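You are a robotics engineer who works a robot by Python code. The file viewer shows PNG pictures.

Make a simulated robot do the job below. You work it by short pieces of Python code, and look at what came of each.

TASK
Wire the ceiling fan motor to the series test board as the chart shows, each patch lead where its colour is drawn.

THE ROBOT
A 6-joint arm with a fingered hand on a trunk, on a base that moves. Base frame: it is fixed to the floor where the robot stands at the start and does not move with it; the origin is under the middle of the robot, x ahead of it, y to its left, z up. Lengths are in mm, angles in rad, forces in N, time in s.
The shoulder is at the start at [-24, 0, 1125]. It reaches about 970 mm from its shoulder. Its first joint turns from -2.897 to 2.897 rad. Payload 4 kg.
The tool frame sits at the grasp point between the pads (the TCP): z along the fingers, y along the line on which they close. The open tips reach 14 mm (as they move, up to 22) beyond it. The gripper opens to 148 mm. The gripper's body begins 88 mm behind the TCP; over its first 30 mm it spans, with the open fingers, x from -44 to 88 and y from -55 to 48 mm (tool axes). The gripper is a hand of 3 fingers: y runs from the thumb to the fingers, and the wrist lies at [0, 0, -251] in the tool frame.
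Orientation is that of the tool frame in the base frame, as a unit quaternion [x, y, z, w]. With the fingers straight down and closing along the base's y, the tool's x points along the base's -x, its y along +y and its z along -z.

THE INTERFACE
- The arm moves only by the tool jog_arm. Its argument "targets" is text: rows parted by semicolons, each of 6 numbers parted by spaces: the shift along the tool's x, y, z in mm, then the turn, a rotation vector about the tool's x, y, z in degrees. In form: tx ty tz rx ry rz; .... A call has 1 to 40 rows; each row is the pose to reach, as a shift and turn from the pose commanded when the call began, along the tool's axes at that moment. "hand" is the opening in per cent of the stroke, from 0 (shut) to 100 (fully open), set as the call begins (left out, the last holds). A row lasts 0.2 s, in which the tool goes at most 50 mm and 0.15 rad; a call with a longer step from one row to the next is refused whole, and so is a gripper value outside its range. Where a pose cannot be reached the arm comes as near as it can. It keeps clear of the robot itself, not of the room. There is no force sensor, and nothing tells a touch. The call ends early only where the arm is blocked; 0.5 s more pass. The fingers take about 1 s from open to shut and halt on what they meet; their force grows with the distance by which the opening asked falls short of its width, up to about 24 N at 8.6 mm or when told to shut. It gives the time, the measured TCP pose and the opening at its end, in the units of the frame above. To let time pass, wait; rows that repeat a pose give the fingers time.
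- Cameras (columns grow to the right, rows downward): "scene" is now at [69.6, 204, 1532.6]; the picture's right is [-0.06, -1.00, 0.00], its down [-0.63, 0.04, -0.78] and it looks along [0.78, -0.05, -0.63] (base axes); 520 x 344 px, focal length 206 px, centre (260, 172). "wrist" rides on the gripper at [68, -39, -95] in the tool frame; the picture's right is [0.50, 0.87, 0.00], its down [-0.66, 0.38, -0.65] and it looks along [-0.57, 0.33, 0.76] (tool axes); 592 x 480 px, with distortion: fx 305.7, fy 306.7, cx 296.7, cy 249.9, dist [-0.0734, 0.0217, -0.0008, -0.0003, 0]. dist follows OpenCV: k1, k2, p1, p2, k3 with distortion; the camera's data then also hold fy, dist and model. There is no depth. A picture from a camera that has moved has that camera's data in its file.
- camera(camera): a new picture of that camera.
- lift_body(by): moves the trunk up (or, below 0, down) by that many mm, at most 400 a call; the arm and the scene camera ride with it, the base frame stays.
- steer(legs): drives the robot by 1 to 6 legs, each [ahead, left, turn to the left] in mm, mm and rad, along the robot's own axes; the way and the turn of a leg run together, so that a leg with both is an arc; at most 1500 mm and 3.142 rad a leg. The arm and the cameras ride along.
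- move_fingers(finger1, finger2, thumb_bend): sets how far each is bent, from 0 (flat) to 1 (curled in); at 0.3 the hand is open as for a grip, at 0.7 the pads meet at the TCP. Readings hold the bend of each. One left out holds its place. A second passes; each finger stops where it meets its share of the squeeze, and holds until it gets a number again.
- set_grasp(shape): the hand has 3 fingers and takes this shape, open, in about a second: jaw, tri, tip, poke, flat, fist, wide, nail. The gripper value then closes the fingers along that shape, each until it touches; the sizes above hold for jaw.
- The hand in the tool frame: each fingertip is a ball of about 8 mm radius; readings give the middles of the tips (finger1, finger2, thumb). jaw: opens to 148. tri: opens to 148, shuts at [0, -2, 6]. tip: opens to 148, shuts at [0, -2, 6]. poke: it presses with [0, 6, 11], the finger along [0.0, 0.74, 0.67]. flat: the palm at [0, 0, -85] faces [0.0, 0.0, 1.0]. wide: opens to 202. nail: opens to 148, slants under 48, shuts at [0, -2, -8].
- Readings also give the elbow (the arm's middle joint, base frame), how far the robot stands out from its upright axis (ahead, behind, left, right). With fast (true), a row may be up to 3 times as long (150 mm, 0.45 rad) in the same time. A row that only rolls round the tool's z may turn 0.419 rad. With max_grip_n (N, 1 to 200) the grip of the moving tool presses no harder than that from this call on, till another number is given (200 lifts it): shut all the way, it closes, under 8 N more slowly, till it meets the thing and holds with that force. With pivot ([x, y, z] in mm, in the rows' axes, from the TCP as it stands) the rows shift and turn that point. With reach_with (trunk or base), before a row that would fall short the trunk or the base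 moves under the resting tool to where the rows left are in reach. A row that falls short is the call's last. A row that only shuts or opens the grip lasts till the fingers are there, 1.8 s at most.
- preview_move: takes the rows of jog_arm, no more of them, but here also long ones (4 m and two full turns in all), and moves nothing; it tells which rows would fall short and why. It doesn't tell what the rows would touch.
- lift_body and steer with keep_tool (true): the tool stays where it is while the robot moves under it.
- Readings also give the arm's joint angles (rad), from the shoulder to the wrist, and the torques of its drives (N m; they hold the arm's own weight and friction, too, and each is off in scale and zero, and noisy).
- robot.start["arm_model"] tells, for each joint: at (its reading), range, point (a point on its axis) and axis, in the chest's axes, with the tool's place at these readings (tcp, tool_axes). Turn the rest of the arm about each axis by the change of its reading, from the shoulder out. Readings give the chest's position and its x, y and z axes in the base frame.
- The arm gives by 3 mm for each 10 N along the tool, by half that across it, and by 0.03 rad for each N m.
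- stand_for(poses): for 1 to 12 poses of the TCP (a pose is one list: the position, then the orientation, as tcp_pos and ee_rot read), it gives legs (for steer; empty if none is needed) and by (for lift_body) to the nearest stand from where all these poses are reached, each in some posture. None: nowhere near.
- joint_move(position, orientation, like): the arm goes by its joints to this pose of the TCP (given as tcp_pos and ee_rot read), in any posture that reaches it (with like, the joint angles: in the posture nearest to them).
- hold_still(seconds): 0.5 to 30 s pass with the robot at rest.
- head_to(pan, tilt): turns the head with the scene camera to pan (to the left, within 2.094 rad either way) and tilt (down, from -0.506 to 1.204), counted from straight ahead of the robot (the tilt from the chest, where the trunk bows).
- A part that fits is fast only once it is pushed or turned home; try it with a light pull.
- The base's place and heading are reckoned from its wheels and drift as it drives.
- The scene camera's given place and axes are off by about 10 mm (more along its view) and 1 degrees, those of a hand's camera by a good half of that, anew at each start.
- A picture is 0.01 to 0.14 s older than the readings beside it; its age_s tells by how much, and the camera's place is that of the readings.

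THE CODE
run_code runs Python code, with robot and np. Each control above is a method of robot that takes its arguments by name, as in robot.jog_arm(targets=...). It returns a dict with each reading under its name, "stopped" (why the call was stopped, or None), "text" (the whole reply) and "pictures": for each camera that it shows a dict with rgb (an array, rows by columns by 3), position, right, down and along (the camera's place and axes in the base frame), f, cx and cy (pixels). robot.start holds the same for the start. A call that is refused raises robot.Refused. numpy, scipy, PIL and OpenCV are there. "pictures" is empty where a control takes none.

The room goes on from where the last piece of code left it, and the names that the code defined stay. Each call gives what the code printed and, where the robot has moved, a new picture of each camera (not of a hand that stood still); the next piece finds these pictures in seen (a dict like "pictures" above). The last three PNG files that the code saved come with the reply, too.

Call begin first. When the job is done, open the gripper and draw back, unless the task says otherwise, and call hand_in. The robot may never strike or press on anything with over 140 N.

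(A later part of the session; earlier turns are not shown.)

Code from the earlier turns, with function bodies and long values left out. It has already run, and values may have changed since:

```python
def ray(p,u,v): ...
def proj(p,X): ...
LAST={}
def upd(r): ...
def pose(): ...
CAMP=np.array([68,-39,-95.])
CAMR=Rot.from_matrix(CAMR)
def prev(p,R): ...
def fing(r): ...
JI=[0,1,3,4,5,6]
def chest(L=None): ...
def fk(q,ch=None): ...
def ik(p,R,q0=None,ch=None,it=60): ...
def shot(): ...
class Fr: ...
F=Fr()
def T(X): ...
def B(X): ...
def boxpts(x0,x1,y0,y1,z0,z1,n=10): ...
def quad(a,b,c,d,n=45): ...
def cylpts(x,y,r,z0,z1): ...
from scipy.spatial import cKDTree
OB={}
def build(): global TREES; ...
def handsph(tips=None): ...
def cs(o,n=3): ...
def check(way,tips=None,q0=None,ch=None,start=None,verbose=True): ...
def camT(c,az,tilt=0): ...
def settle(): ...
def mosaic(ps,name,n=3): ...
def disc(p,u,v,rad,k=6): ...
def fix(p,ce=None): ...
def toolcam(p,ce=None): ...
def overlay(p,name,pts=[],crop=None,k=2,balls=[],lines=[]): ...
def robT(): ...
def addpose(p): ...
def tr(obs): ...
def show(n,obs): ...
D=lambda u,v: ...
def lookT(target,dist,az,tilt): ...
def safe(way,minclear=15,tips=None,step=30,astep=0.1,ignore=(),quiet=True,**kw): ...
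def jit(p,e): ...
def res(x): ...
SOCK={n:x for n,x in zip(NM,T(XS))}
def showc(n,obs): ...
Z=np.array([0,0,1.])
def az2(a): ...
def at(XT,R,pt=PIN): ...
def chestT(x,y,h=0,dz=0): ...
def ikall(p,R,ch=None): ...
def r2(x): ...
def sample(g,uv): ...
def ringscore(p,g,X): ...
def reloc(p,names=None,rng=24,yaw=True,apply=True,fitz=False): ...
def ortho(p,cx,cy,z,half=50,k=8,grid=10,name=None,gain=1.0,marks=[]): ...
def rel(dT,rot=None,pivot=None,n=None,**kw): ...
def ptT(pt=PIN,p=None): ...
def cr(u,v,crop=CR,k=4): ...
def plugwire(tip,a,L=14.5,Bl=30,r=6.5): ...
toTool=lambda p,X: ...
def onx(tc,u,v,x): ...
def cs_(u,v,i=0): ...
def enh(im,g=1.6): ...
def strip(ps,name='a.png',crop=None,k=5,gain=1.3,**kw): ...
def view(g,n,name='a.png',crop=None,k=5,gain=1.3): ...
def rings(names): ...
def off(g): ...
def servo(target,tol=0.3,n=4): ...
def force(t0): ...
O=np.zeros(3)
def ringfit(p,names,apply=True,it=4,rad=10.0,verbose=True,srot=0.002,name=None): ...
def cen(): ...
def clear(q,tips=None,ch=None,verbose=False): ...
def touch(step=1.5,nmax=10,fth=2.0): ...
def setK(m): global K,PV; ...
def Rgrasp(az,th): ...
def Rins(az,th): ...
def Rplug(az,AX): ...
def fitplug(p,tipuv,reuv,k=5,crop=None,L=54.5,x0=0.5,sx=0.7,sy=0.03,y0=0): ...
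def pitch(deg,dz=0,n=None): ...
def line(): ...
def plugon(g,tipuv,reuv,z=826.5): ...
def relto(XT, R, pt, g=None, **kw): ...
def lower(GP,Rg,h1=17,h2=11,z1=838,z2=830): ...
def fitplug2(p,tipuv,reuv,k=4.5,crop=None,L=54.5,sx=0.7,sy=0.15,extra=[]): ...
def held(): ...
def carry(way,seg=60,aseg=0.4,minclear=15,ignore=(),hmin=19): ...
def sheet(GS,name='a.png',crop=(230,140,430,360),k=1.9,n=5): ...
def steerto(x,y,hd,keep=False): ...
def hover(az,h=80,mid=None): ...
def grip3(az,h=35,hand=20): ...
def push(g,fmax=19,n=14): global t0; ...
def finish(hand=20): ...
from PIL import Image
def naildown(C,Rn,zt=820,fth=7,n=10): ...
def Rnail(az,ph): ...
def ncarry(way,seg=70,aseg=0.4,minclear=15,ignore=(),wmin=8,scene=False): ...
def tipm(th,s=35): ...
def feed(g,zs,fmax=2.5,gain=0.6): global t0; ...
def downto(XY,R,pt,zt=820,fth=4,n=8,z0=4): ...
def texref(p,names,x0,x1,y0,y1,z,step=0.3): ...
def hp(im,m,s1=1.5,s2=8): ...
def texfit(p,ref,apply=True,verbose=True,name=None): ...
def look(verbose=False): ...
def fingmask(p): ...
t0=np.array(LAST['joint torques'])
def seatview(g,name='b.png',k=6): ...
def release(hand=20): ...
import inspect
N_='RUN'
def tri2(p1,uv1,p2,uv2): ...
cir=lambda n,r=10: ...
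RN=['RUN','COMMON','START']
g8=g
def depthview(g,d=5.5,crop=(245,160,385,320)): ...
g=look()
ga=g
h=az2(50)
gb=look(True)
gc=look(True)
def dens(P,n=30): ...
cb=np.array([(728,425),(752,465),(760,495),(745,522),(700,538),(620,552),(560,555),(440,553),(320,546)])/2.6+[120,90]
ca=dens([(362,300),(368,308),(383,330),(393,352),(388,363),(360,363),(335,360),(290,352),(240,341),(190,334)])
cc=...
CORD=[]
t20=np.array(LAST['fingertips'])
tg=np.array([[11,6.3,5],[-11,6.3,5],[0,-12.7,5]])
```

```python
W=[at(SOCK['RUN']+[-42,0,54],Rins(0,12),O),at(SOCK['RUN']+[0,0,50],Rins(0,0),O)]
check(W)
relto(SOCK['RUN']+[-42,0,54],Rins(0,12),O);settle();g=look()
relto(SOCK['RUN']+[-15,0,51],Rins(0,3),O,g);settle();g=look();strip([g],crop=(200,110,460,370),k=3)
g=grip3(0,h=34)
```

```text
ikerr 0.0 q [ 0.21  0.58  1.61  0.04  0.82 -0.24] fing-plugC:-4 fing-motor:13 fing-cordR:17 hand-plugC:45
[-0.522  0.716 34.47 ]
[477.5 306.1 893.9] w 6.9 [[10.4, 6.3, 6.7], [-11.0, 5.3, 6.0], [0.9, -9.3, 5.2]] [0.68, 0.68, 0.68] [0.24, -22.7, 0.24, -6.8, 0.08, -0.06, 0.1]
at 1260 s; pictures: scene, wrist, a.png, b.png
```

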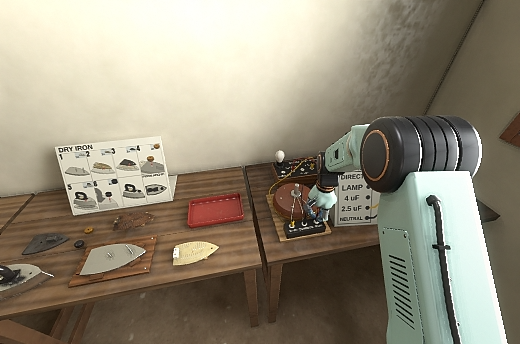

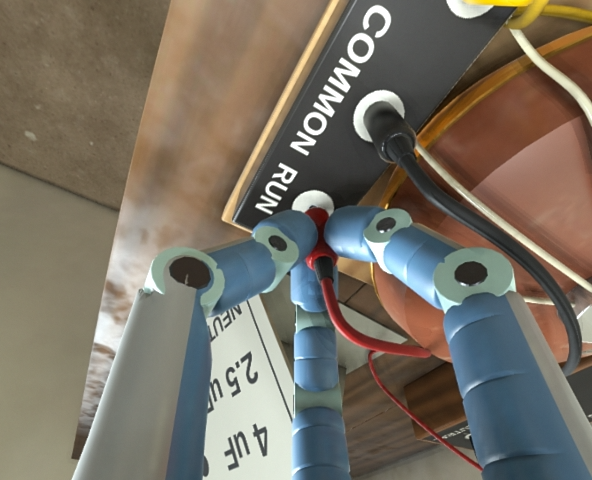

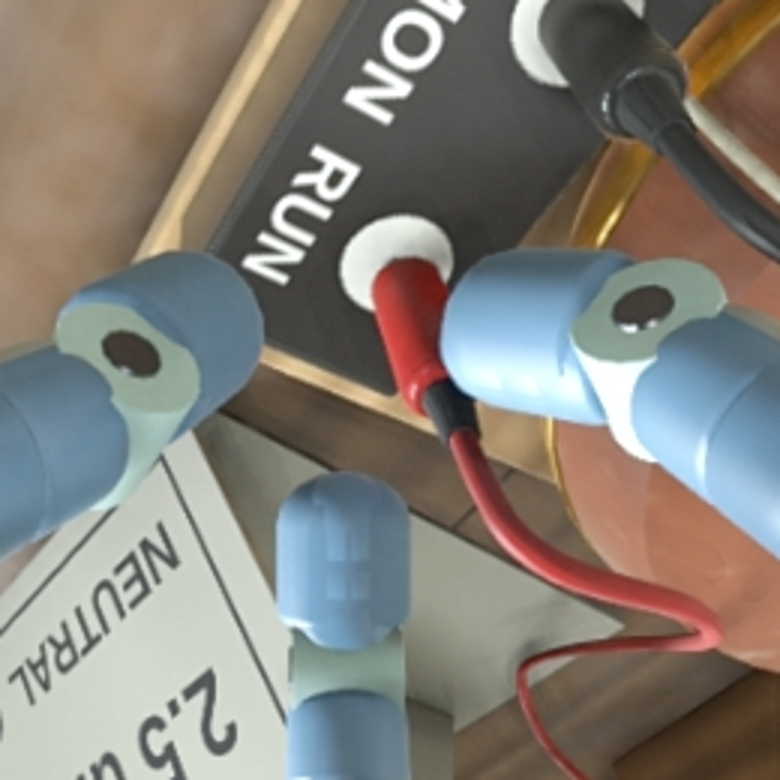

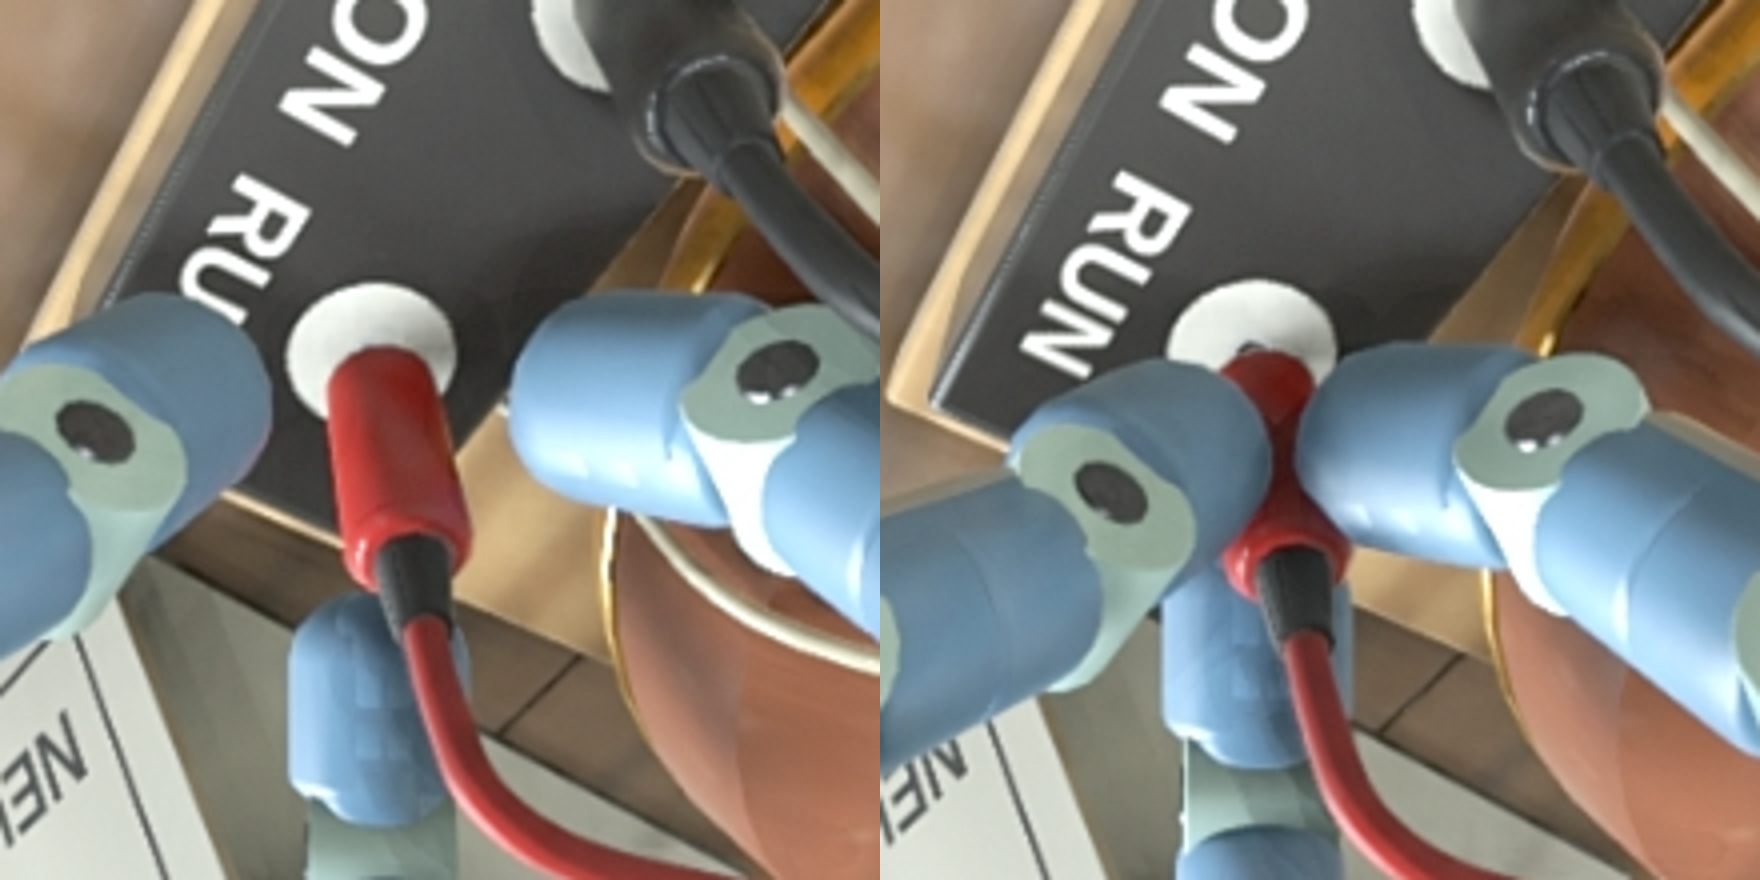

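```python
g=push(g);line()
```

```text
[ 0.285  0.569 28.864]
[ 0.289 -0.11  29.1  ] [0.3 0.9 4.7]
[-0.508 -0.056 27.228] [0.6 0.8 5.6]
[-0.351 -0.03  25.965] [0.2 0.7 8.7]
[ 0.125 -0.194 25.324] [-1.5  0.9 11.6]
[ 0.145 -0.071 24.757] [-1.1  0.9 13.5]
[ 0.343 -0.164 21.228] [-2.   0.9 12.5]
[ 0.278 -0.209 20.351] [-2.5  1.  13.6]
[ 0.293 -0.283 19.635] [-3.3  1.  19.3]
[477.5 305.1 882.7] w 8.8 [[10.6, 5.8, 5.2], [-10.1, 6.0, 4.7], [0.9, -9.3, 5.2]] [0.69, 0.69, 0.68] [0.21, -12.87, 0.27, -3.08, 0.05, -0.91, 0.1]
at 1269 s; pictures: scene, wrist, a.png
```

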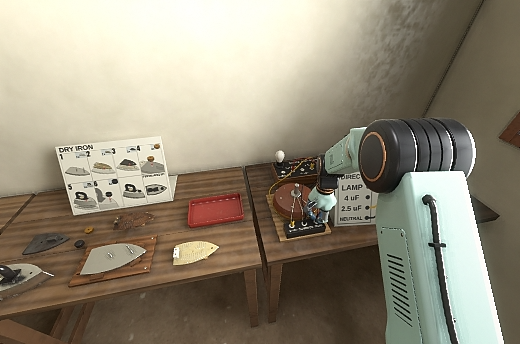

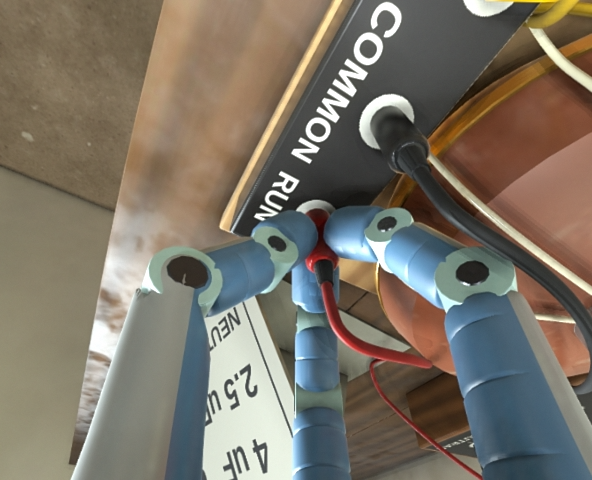

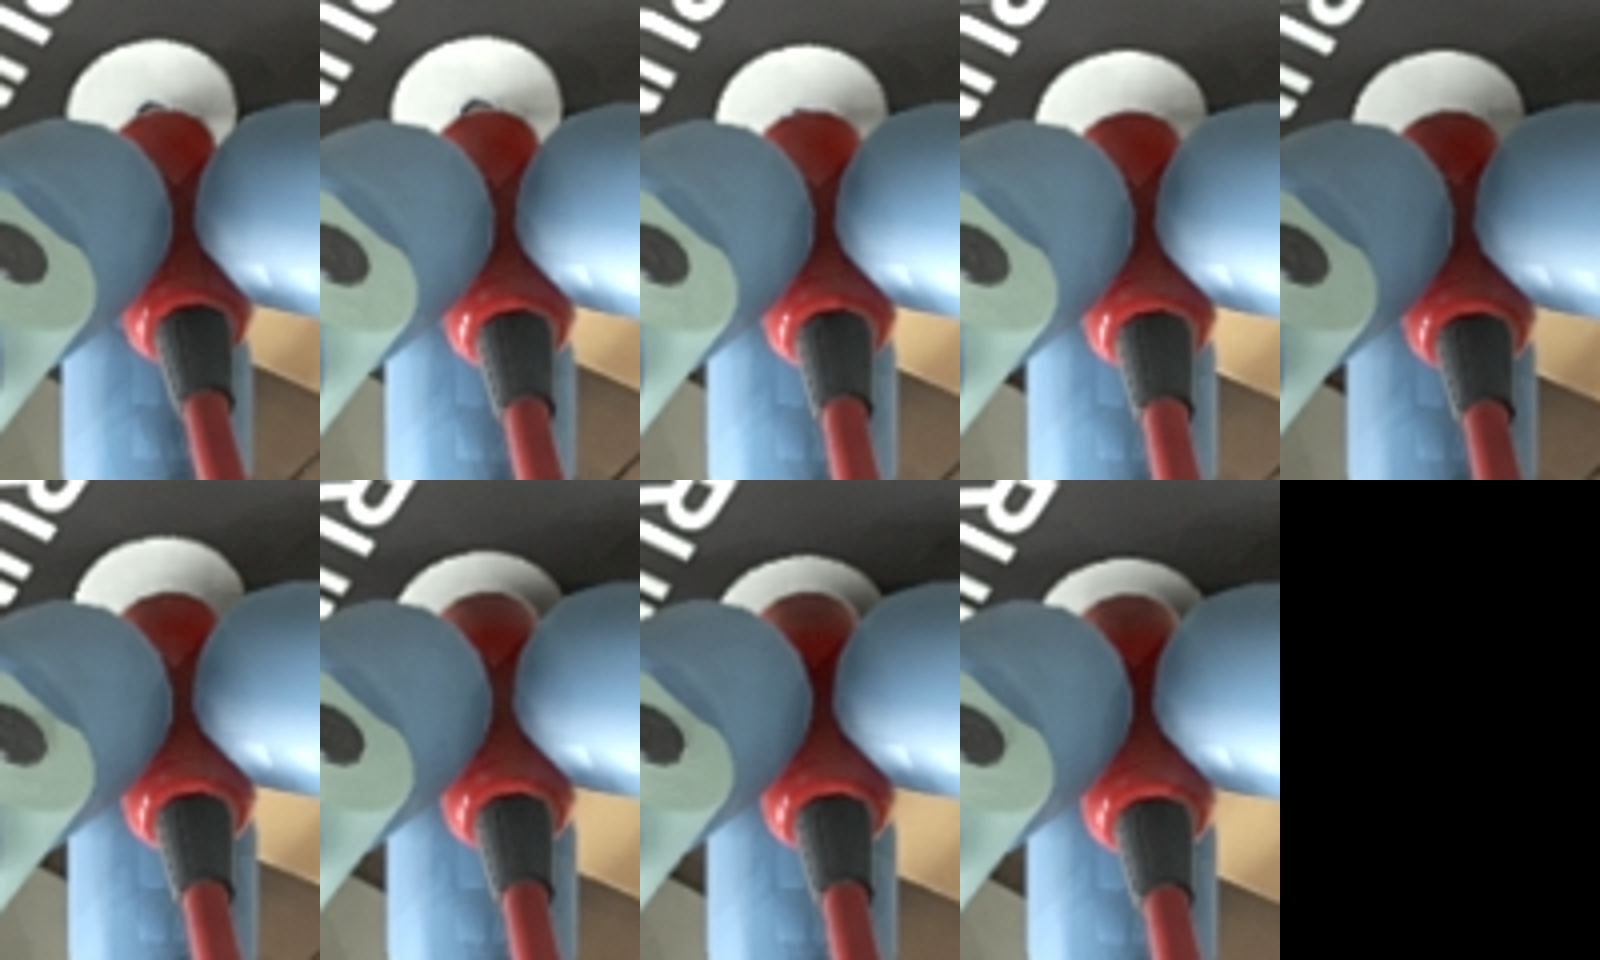

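```python
rel([0,0,-1.5]);settle();g=look();print(ptT(cen(),g)-SOCK[N_],force(t0))
g=release();seatview(g);line()
```

```text
[ 0.202 -0.35  19.588] [-3.3  1.2 20.3]
release at [-2.3  1.1  3. ]
[480.  305.  880.9] w 30.5 [[19.7, 10.9, 6.9], [-18.5, 10.9, 5.0], [-0.2, -22.8, 5.8]] [0.62, 0.62, 0.62] [0.46, -21.18, 0.33, -5.83, 0.01, -0.02, 0.1]
at 1274 s; pictures: scene, wrist, b.png
```

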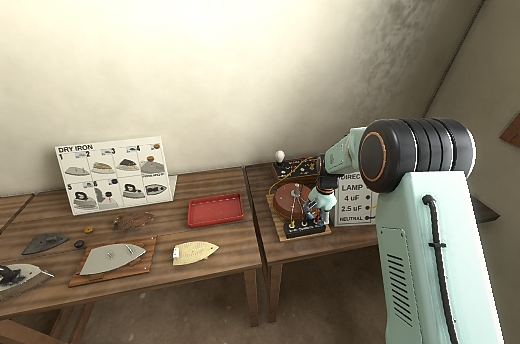

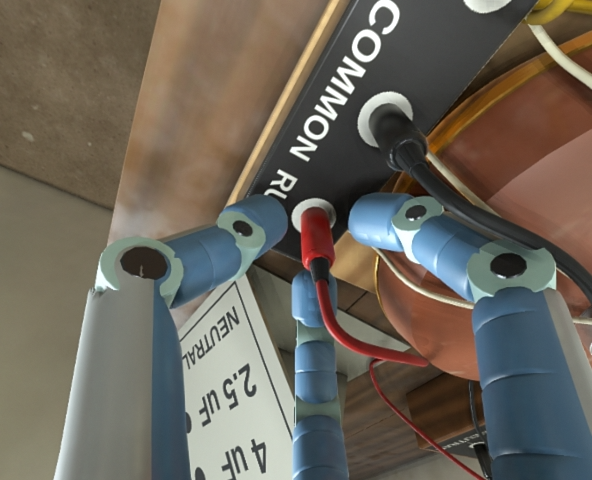

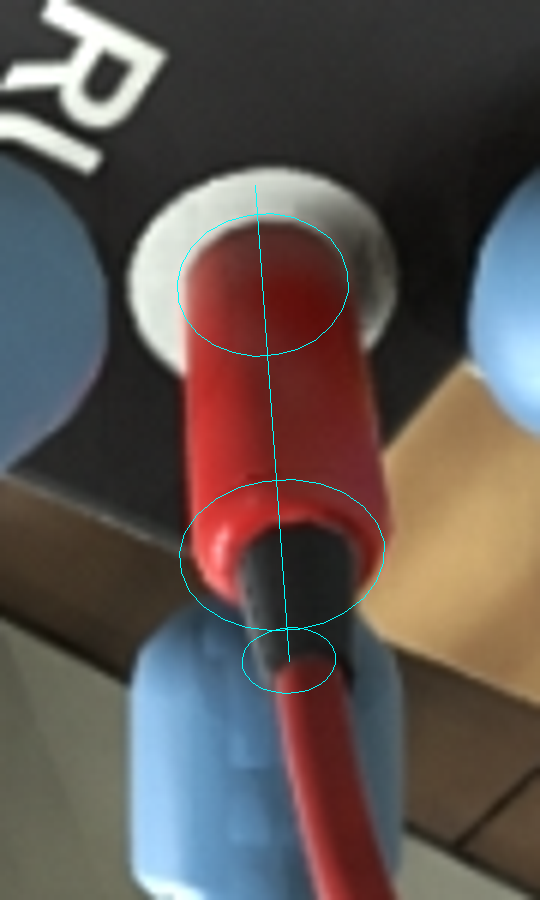

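```python
rel([0,0,50],n=5);rel([0,0,80],n=4);settle();g=look(True)
OB['plugR']=OB['plugS']+[0,-100,0] if False else np.array([SOCK['RUN']+[0,0,z] for z in np.arange(0,66,3.)]);build()
print({k:(v.min(0).round(),v.max(0).round()) for k,v in OB.items() if k.startswith('plug')})
print(CAMP,CAMR.as_matrix().round(2))
overlay(g,'a.png',k=2);None
```

```text
ringfit n 102 shift [-0.18  0.56  0.03] rot [ 0.01  0.   -0.  ] med 0.25 px
{'plugN': (array([773., 143., 882.]), array([787., 157., 975.])), 'plugC': (array([465., 347., 870.]), array([479., 361., 960.])), 'plugY': (array([773., 193., 882.]), array([787., 207., 995.])), 'plugS': (array([465., 397., 870.]), array([479., 411., 912.])), 'plugL': (array([773., 293., 882.]), array([787., 307., 995.])), 'plugR': (array([472., 304., 870.]), array([472., 304., 933.]))}
[ 68. -39. -95.] [[ 0.5  -0.65 -0.57]
 [ 0.87  0.38  0.33]
 [-0.   -0.65  0.76]]
at 1277 s; pictures: scene, wrist, a.png
```

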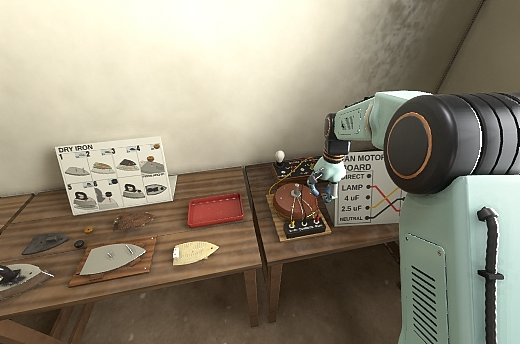

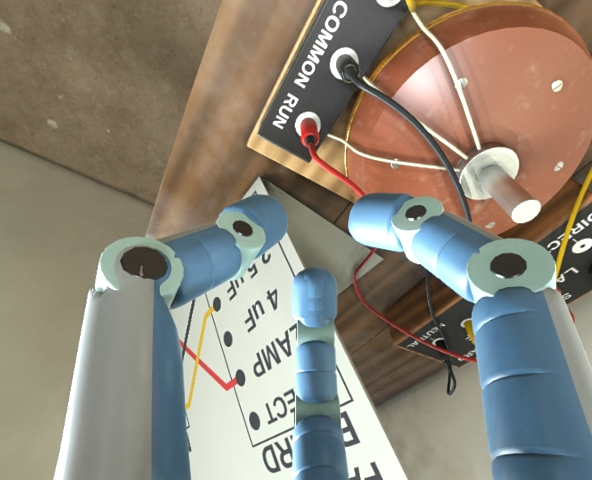

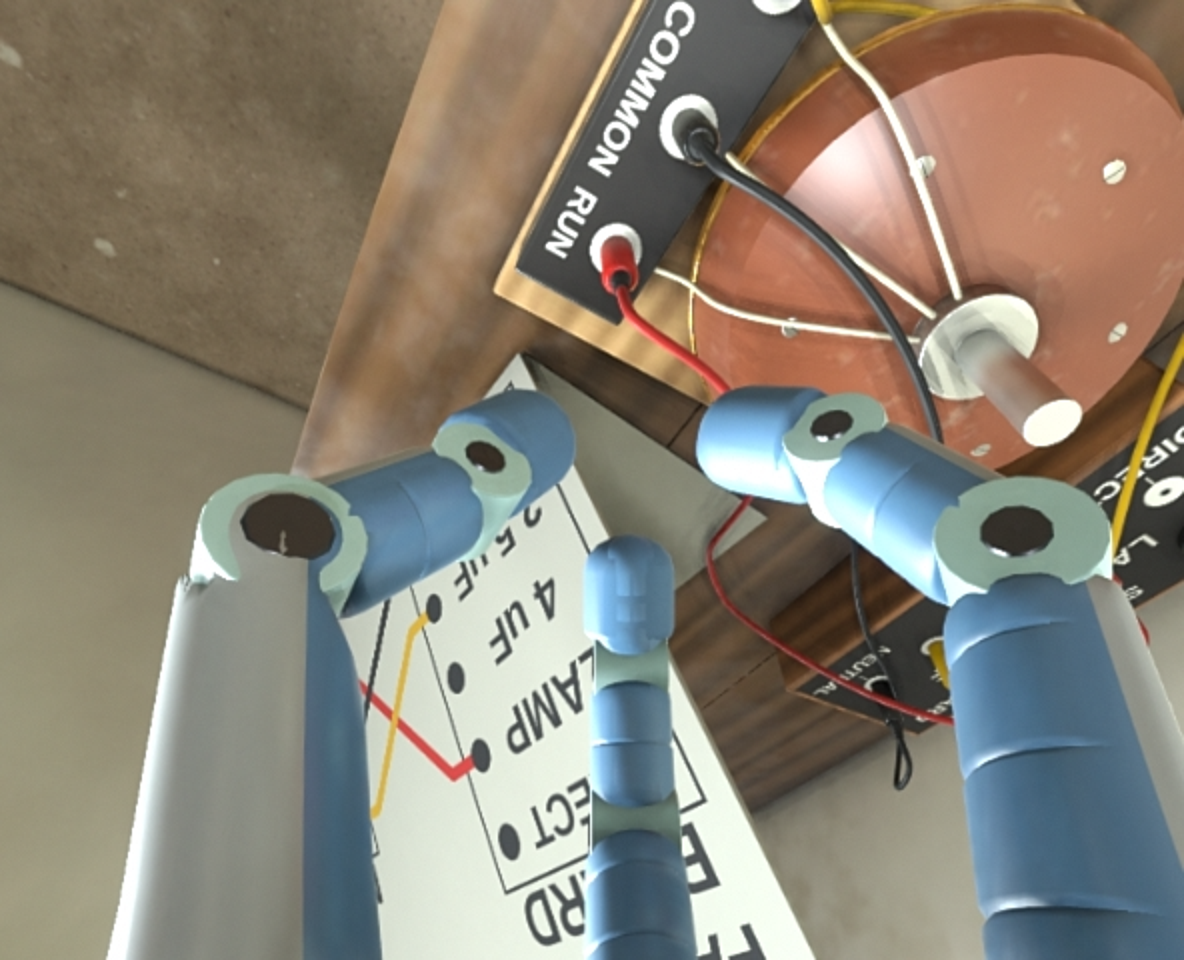

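```python
ft=F.t.copy();ringfit(g8,RN);ringfit(g8,RN);print(T(g8['position']))
L=sum([plugwire(B(SOCK[n]-[0,0,14.5]),-Z)[2:] for n in ('COMMON','START')],[])
Image.fromarray(np.vstack([enh(overlay(g8,None,crop=(330,60,500,210),k=6),1.6)])).save('a.png');overlay(g8,'b.png',crop=(330,60,500,210),k=6,lines=L);F.t=ft
```

```text
ringfit n 126 shift [-0.54 -2.32 -0.81] rot [ 0.04  0.   -0.02] med 0.13 px
ringfit n 126 shift [-0.05 -0.04  0.02] rot [ 0.05 -0.   -0.01] med 0.12 px
[349.325 262.533 913.364]
at 1277 s; pictures: a.png, b.png
```

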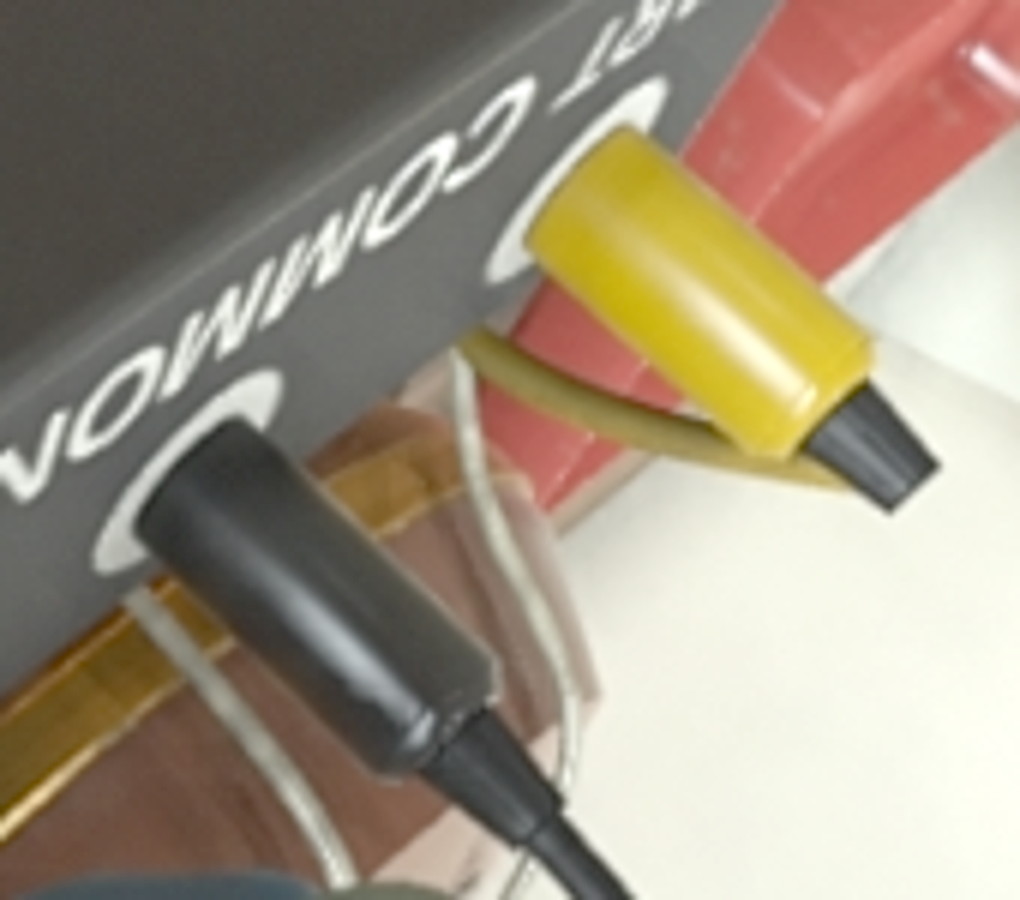

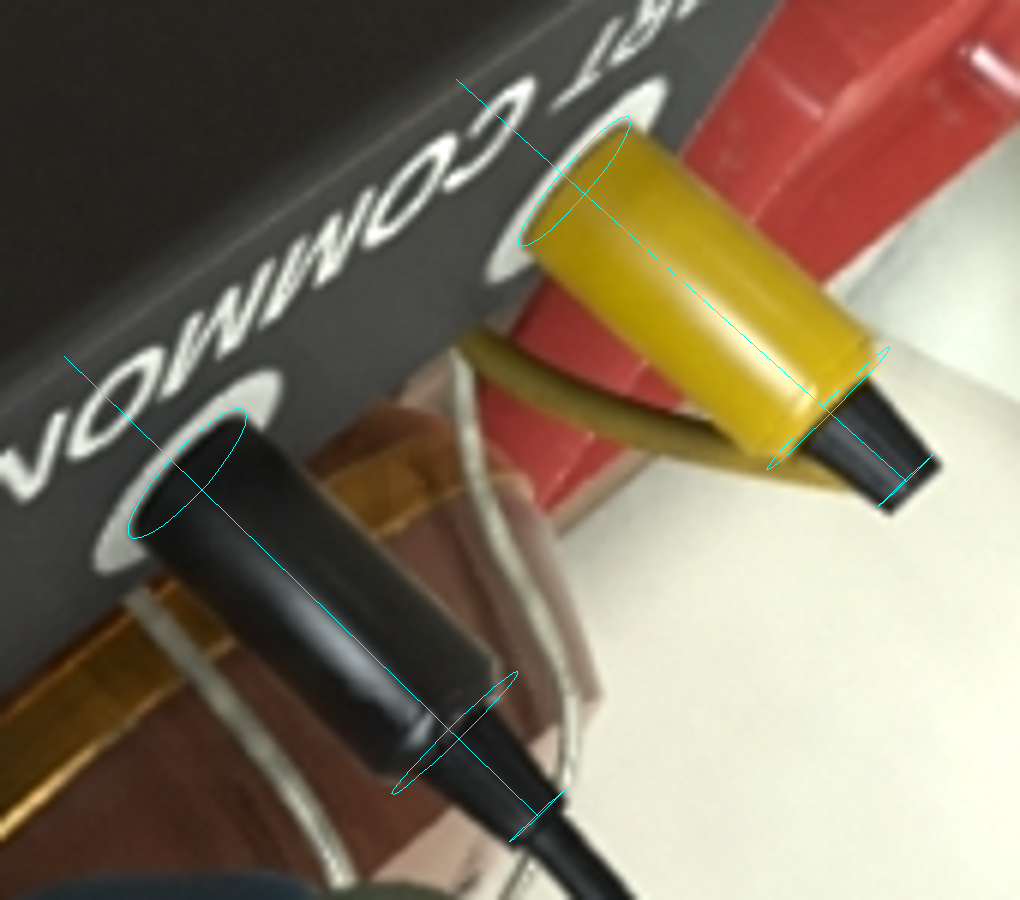

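```python
N_='START';RN=['START','COMMON','RUN']
W=[at(SOCK['START']+[0,-20,150],Rins(0,0),O),at(SOCK['START']+[0,0,95],Rins(0,0),O)]
check(W);safe(W,minclear=15);settle();g=look(True);gs1=g;overlay(g,'a.png',crop=(200,60,480,330),k=4);line()
```

```text
ikerr 0.0 q [ 0.02  0.48  1.64  0.    0.88 -0.03] fing-plugC:19 fing-plugS:41 fing-motor:55 fing-cordR:70
ringfit n 83 shift [ 0.06 -0.67 -0.01] rot [-0.   -0.    0.03] med 0.19 px
[477.3 407.  951.4] w 30.5 [[19.7, 10.9, 6.9], [-18.5, 10.9, 5.0], [-0.2, -22.8, 5.8]] [0.62, 0.62, 0.62] [0.01, -19.68, 0.32, -6.4, 0.02, -0.02, 0.07]
at 1279 s; pictures: scene, wrist, a.png
```

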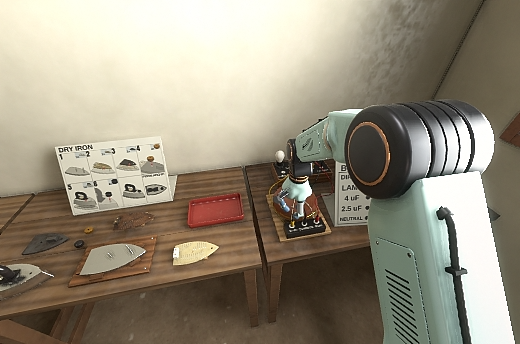

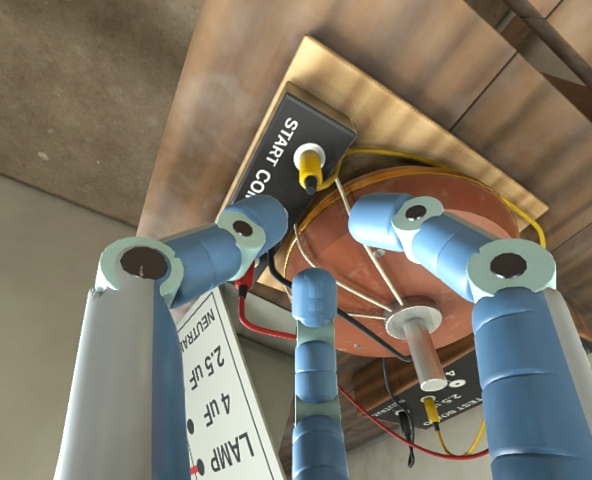

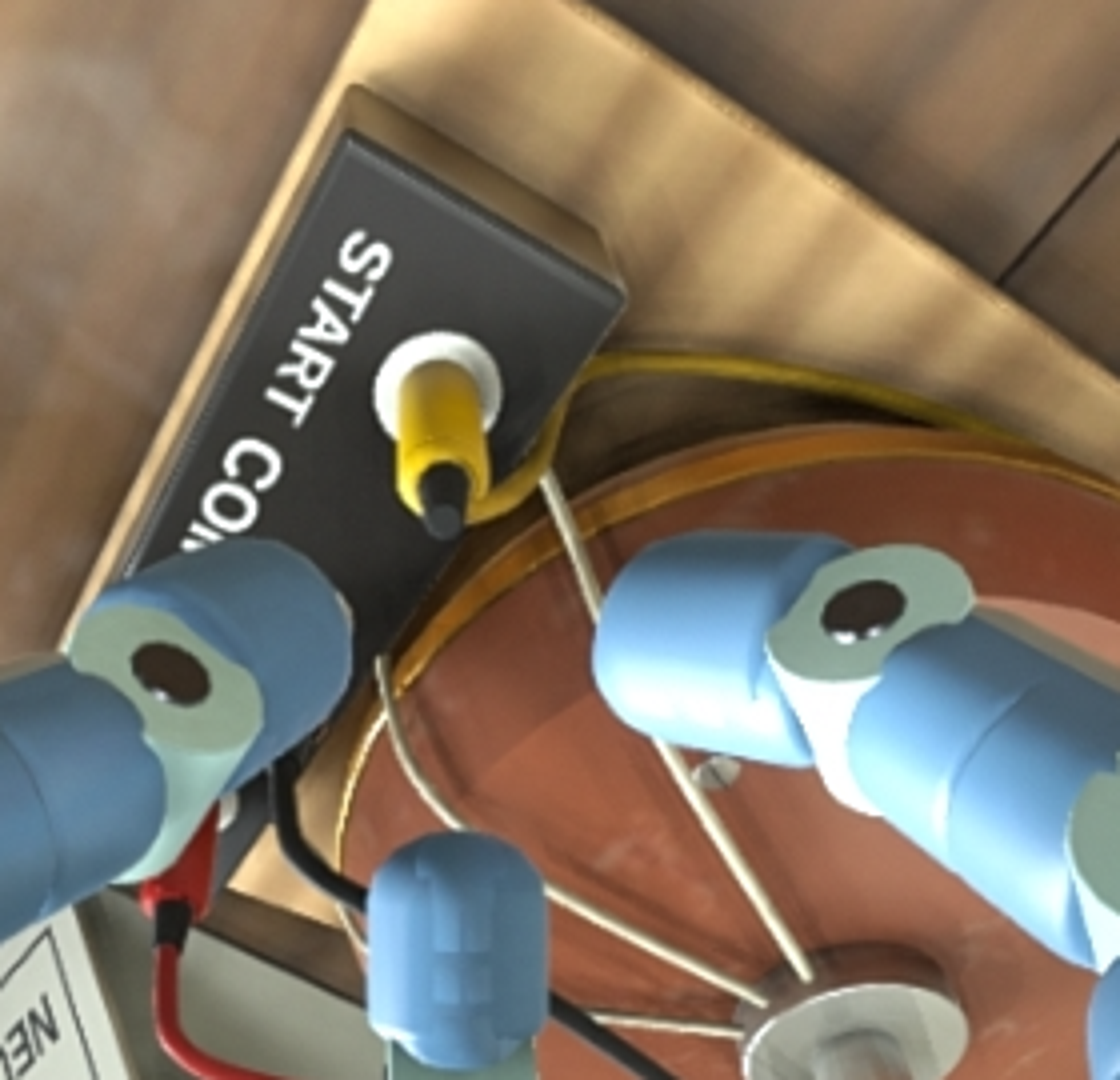

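```python
for az in (0,5,10):
    for hh,tt in ((43,t20),(29,t20),(29,tg),(24,tg)):
        q,e=ik(*at(SOCK['START']+[0,0,hh],Rins(az,0),O),np.array(LAST['joint angles']),it=80);print(az,hh,tt[0,0],cs([c for c in clear(q,tt) if c[2]!='plugS'],3))
g=look();relto(SOCK[N_]+[0,0,60],Rins(2,0),O,g);settle();g=look();relto(SOCK[N_]+[0,0,43],Rins(2,0),O,g);settle();g=look();gs2=g
strip([g],crop=(230,130,430,330),k=5);seatview(g);line()
```

```text
0 43 19.0 fing-motor:9 fing-plugC:9 hand-plugC:39
0 29 19.0 fing-motor:3 fing-plugC:9 hand-plugC:27
0 29 11.0 fing-motor:6 fing-plugC:9 hand-plugC:27
0 24 11.0 fing-motor:4 fing-plugC:9 hand-plugC:23
5 43 19.0 fing-motor:8 fing-plugC:13 hand-plugC:39
5 29 19.0 fing-motor:1 fing-plugC:13 hand-plugC:27
5 29 11.0 fing-motor:5 fing-plugC:13 hand-plugC:27
5 24 11.0 fing-motor:3 fing-plugC:13 hand-plugC:23
10 43 19.0 fing-motor:7 fing-plugC:17 hand-plugC:39
10 29 19.0 fing-motor:1 fing-plugC:16 hand-plugC:27
10 29 11.0 fing-motor:5 fing-plugC:16 hand-plugC:27
10 24 11.0 fing-motor:2 fing-plugC:16 hand-plugC:23
[477.4 404.2 902.3] w 30.5 [[19.7, 10.9, 6.9], [-18.5, 10.9, 5.0], [-0.2, -22.8, 5.8]] [0.62, 0.62, 0.62] [-0.06, -20.76, 0.28, -6.04, 0.01, 0.0, 0.09]
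at 1282 s; pictures: scene, wrist, a.png, b.png
```

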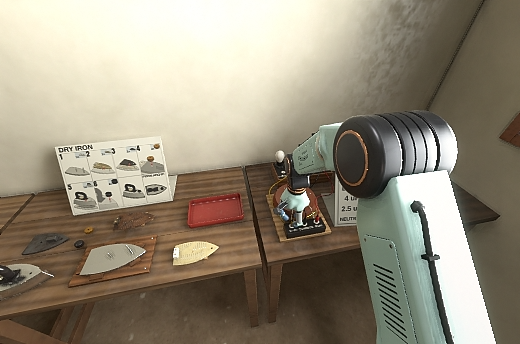

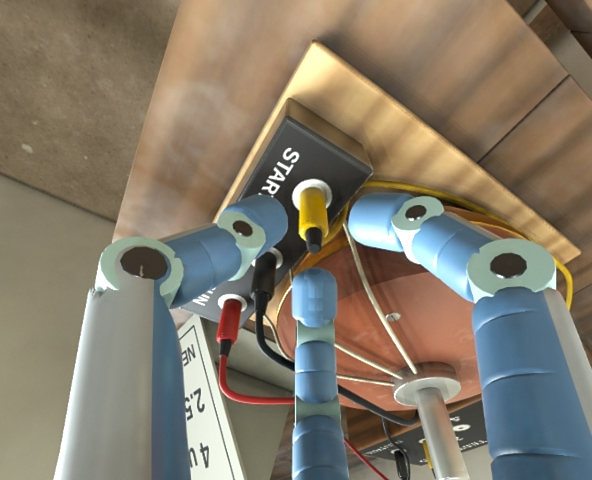

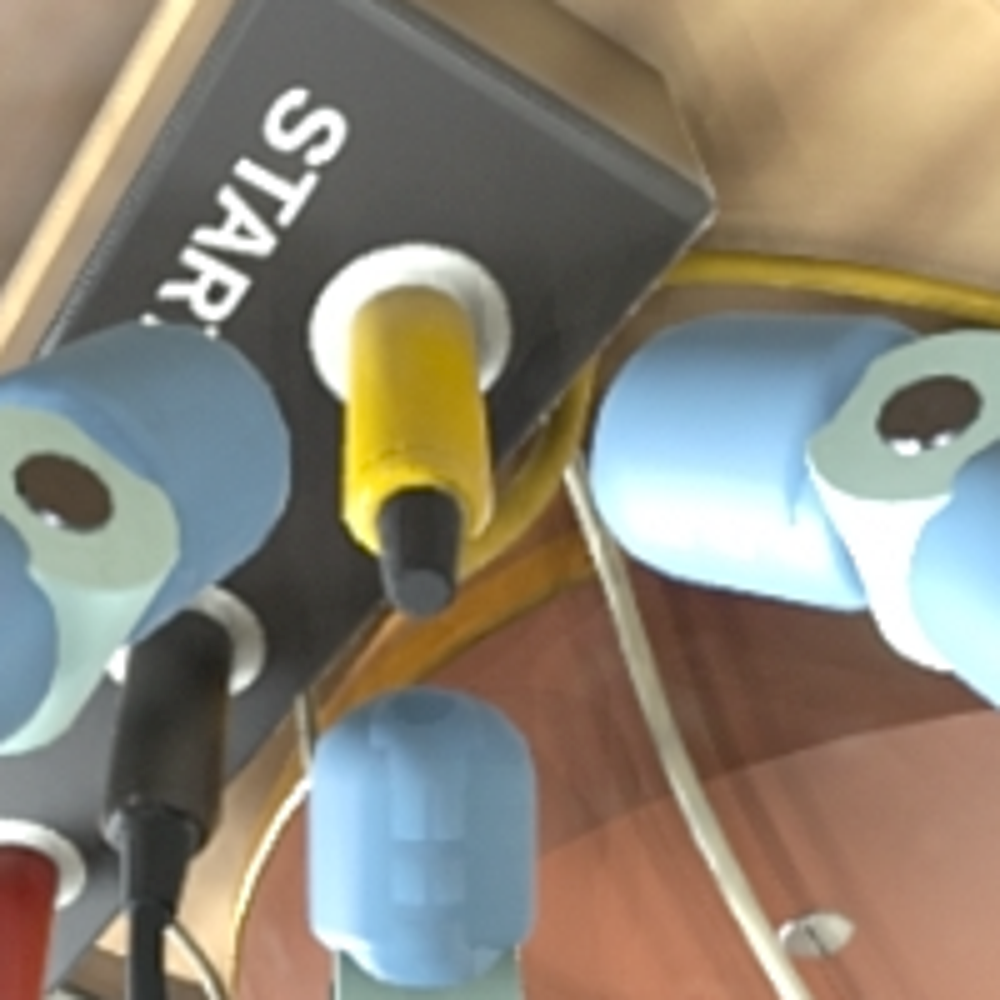

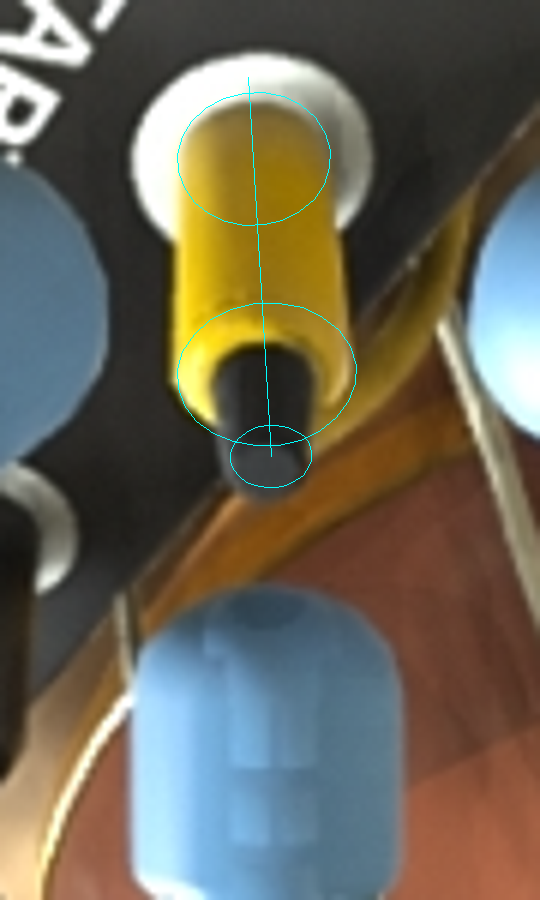

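```python
relto(SOCK[N_]+[0,0,30],Rins(2,0),O,g,hand=17);settle();g0=look();print(ptT(O,g0)-SOCK[N_])
upd(robot.jog_arm(targets='0 0 0 0 0 0',hand=0,max_grip_n=200));settle();line();g=look();strip([g0,g],crop=(220,120,440,340),k=4,name='b.png')
g=push(g,fmax=18);line()
```

```text
[-0.182  0.398 29.889]
[477.3 406.6 887.4] w 6.2 [[9.1, 5.1, 5.1], [-11.1, 6.1, 7.0], [-0.7, -10.8, 5.8]] [0.69, 0.67, 0.68] [-0.35, -21.12, 0.16, -6.24, 0.11, -0.15, 0.11]
[-0.205 -0.567 23.756]
[ 1.357 -0.415 23.528] [-1.2  0.2  4.3]
[ 1.495 -0.546 23.059] [-1.3  0.5 10.4]
[ 1.283 -0.058 22.733] [-1.7 -0.7 14.5]
[ 0.617  0.005 22.558] [-0.7 -0.2 20.8]
[475.6 405.2 886.3] w 6.7 [[9.1, 5.1, 5.1], [-10.5, 7.1, 6.3], [-0.1, -9.1, 5.1]] [0.7, 0.67, 0.68] [-0.47, -10.07, 0.26, -0.75, 0.17, -0.22, 0.09]
at 1288 s; pictures: scene, wrist, b.png, a.png
```

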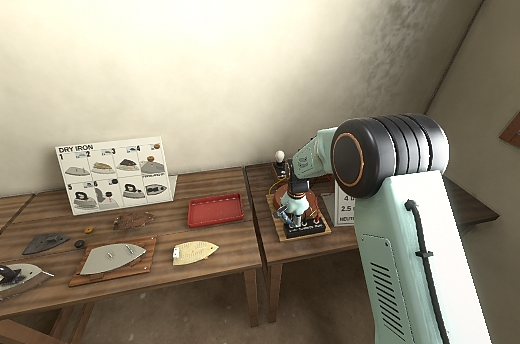

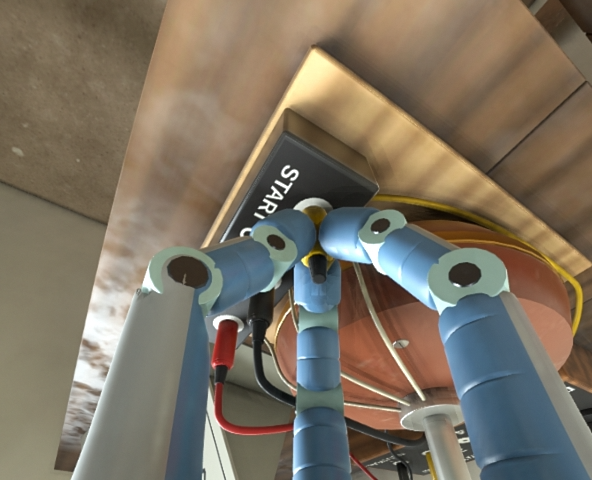

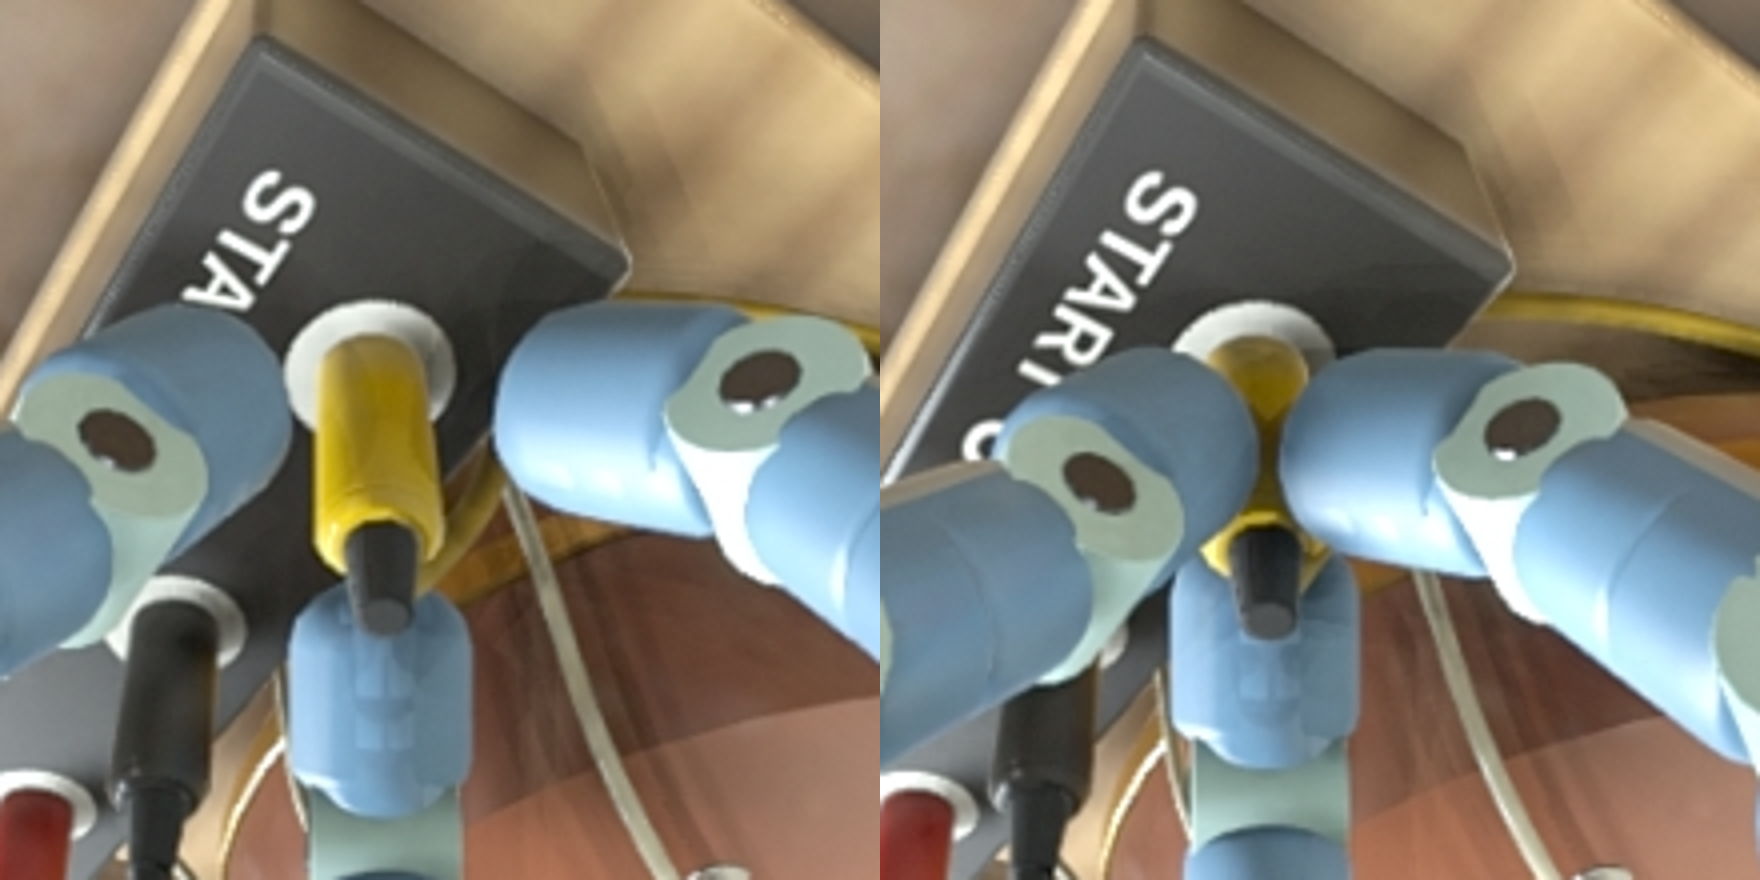

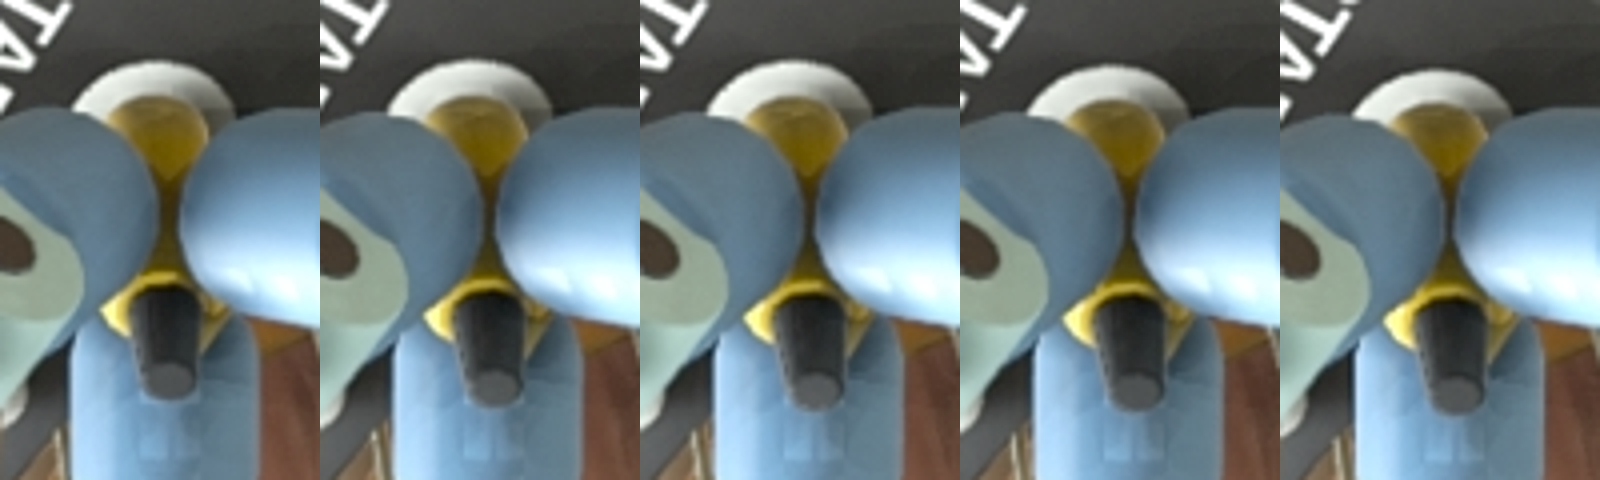

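```python
g=release(hand=17);seatview(g);line()
rel([0,0,45],n=5);rel([-20,0,70],n=4);settle();g=look(True);line()
```

```text
release at [ 2.4 -2.5  1.6]
[474.4 407.9 886.5] w 26.7 [[17.7, 9.9, 6.1], [-18.6, 10.3, 6.2], [-0.1, -20.4, 6.5]] [0.63, 0.63, 0.63] [-0.06, -20.37, 0.35, -5.8, 0.02, -0.04, 0.11]
ringfit n 110 shift [-1.56  0.39  1.22] rot [-0.    0.01  0.  ] med 0.17 px
[ 458.7  408.1 1000.7] w 26.7 [[17.7, 9.9, 6.1], [-18.5, 10.7, 6.9], [-0.1, -20.4, 6.5]] [0.63, 0.63, 0.63] [-0.08, -17.79, 0.29, -6.69, 0.02, -0.06, 0.09]
at 1294 s; pictures: scene, wrist, b.png
```

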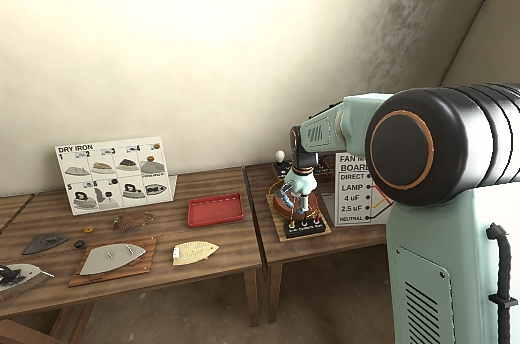

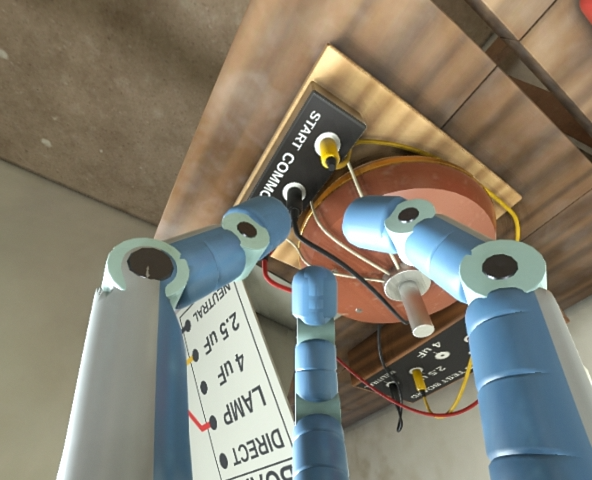

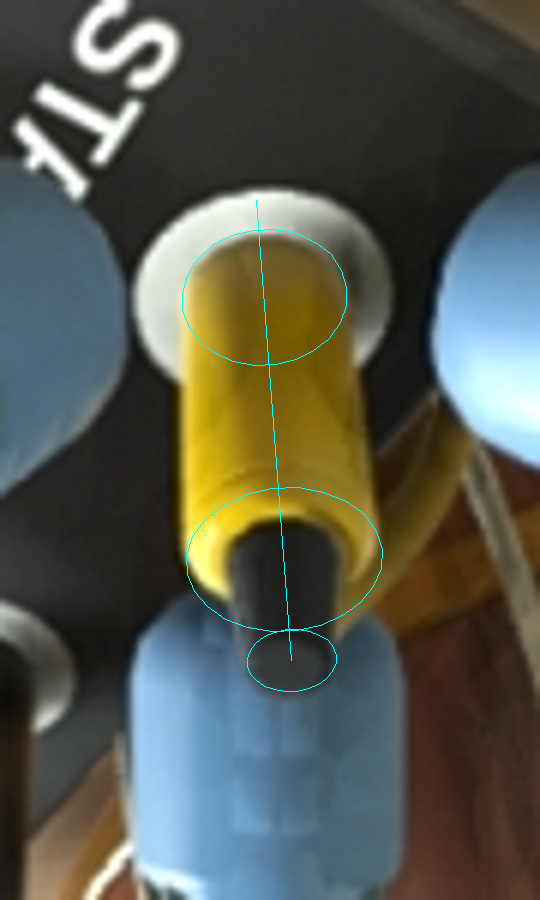

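```python
W=[at([420,330,1000],Rins(20,20),O),at([415,275,950],Rins(50,48),O),at([425,268,893],Rins(50,50),O)]
e,o,q=check(W);safe(W,minclear=12);settle();RN=['RUN','COMMON','START'];g=look(True);gm=g;print(T(g['position']))
L=sum([plugwire(B(SOCK[n]-[0,0,14.5]),-Z)[2:] for n in RN],[]);overlay(g,'a.png',k=2,lines=L);None
```

```text
ikerr 0.0 q [ 0.67  0.7   1.91  1.32  1.   -2.63] fing-motor:21 fing-plugC:37 fing-plugR:38 fing-table:45
ringfit n 139 shift [ 0.07 -1.24 -1.38] rot [ 0.02 -0.01 -0.02] med 0.14 px
[310.024 235.815 915.635]
at 1299 s; pictures: scene, wrist, a.png
```

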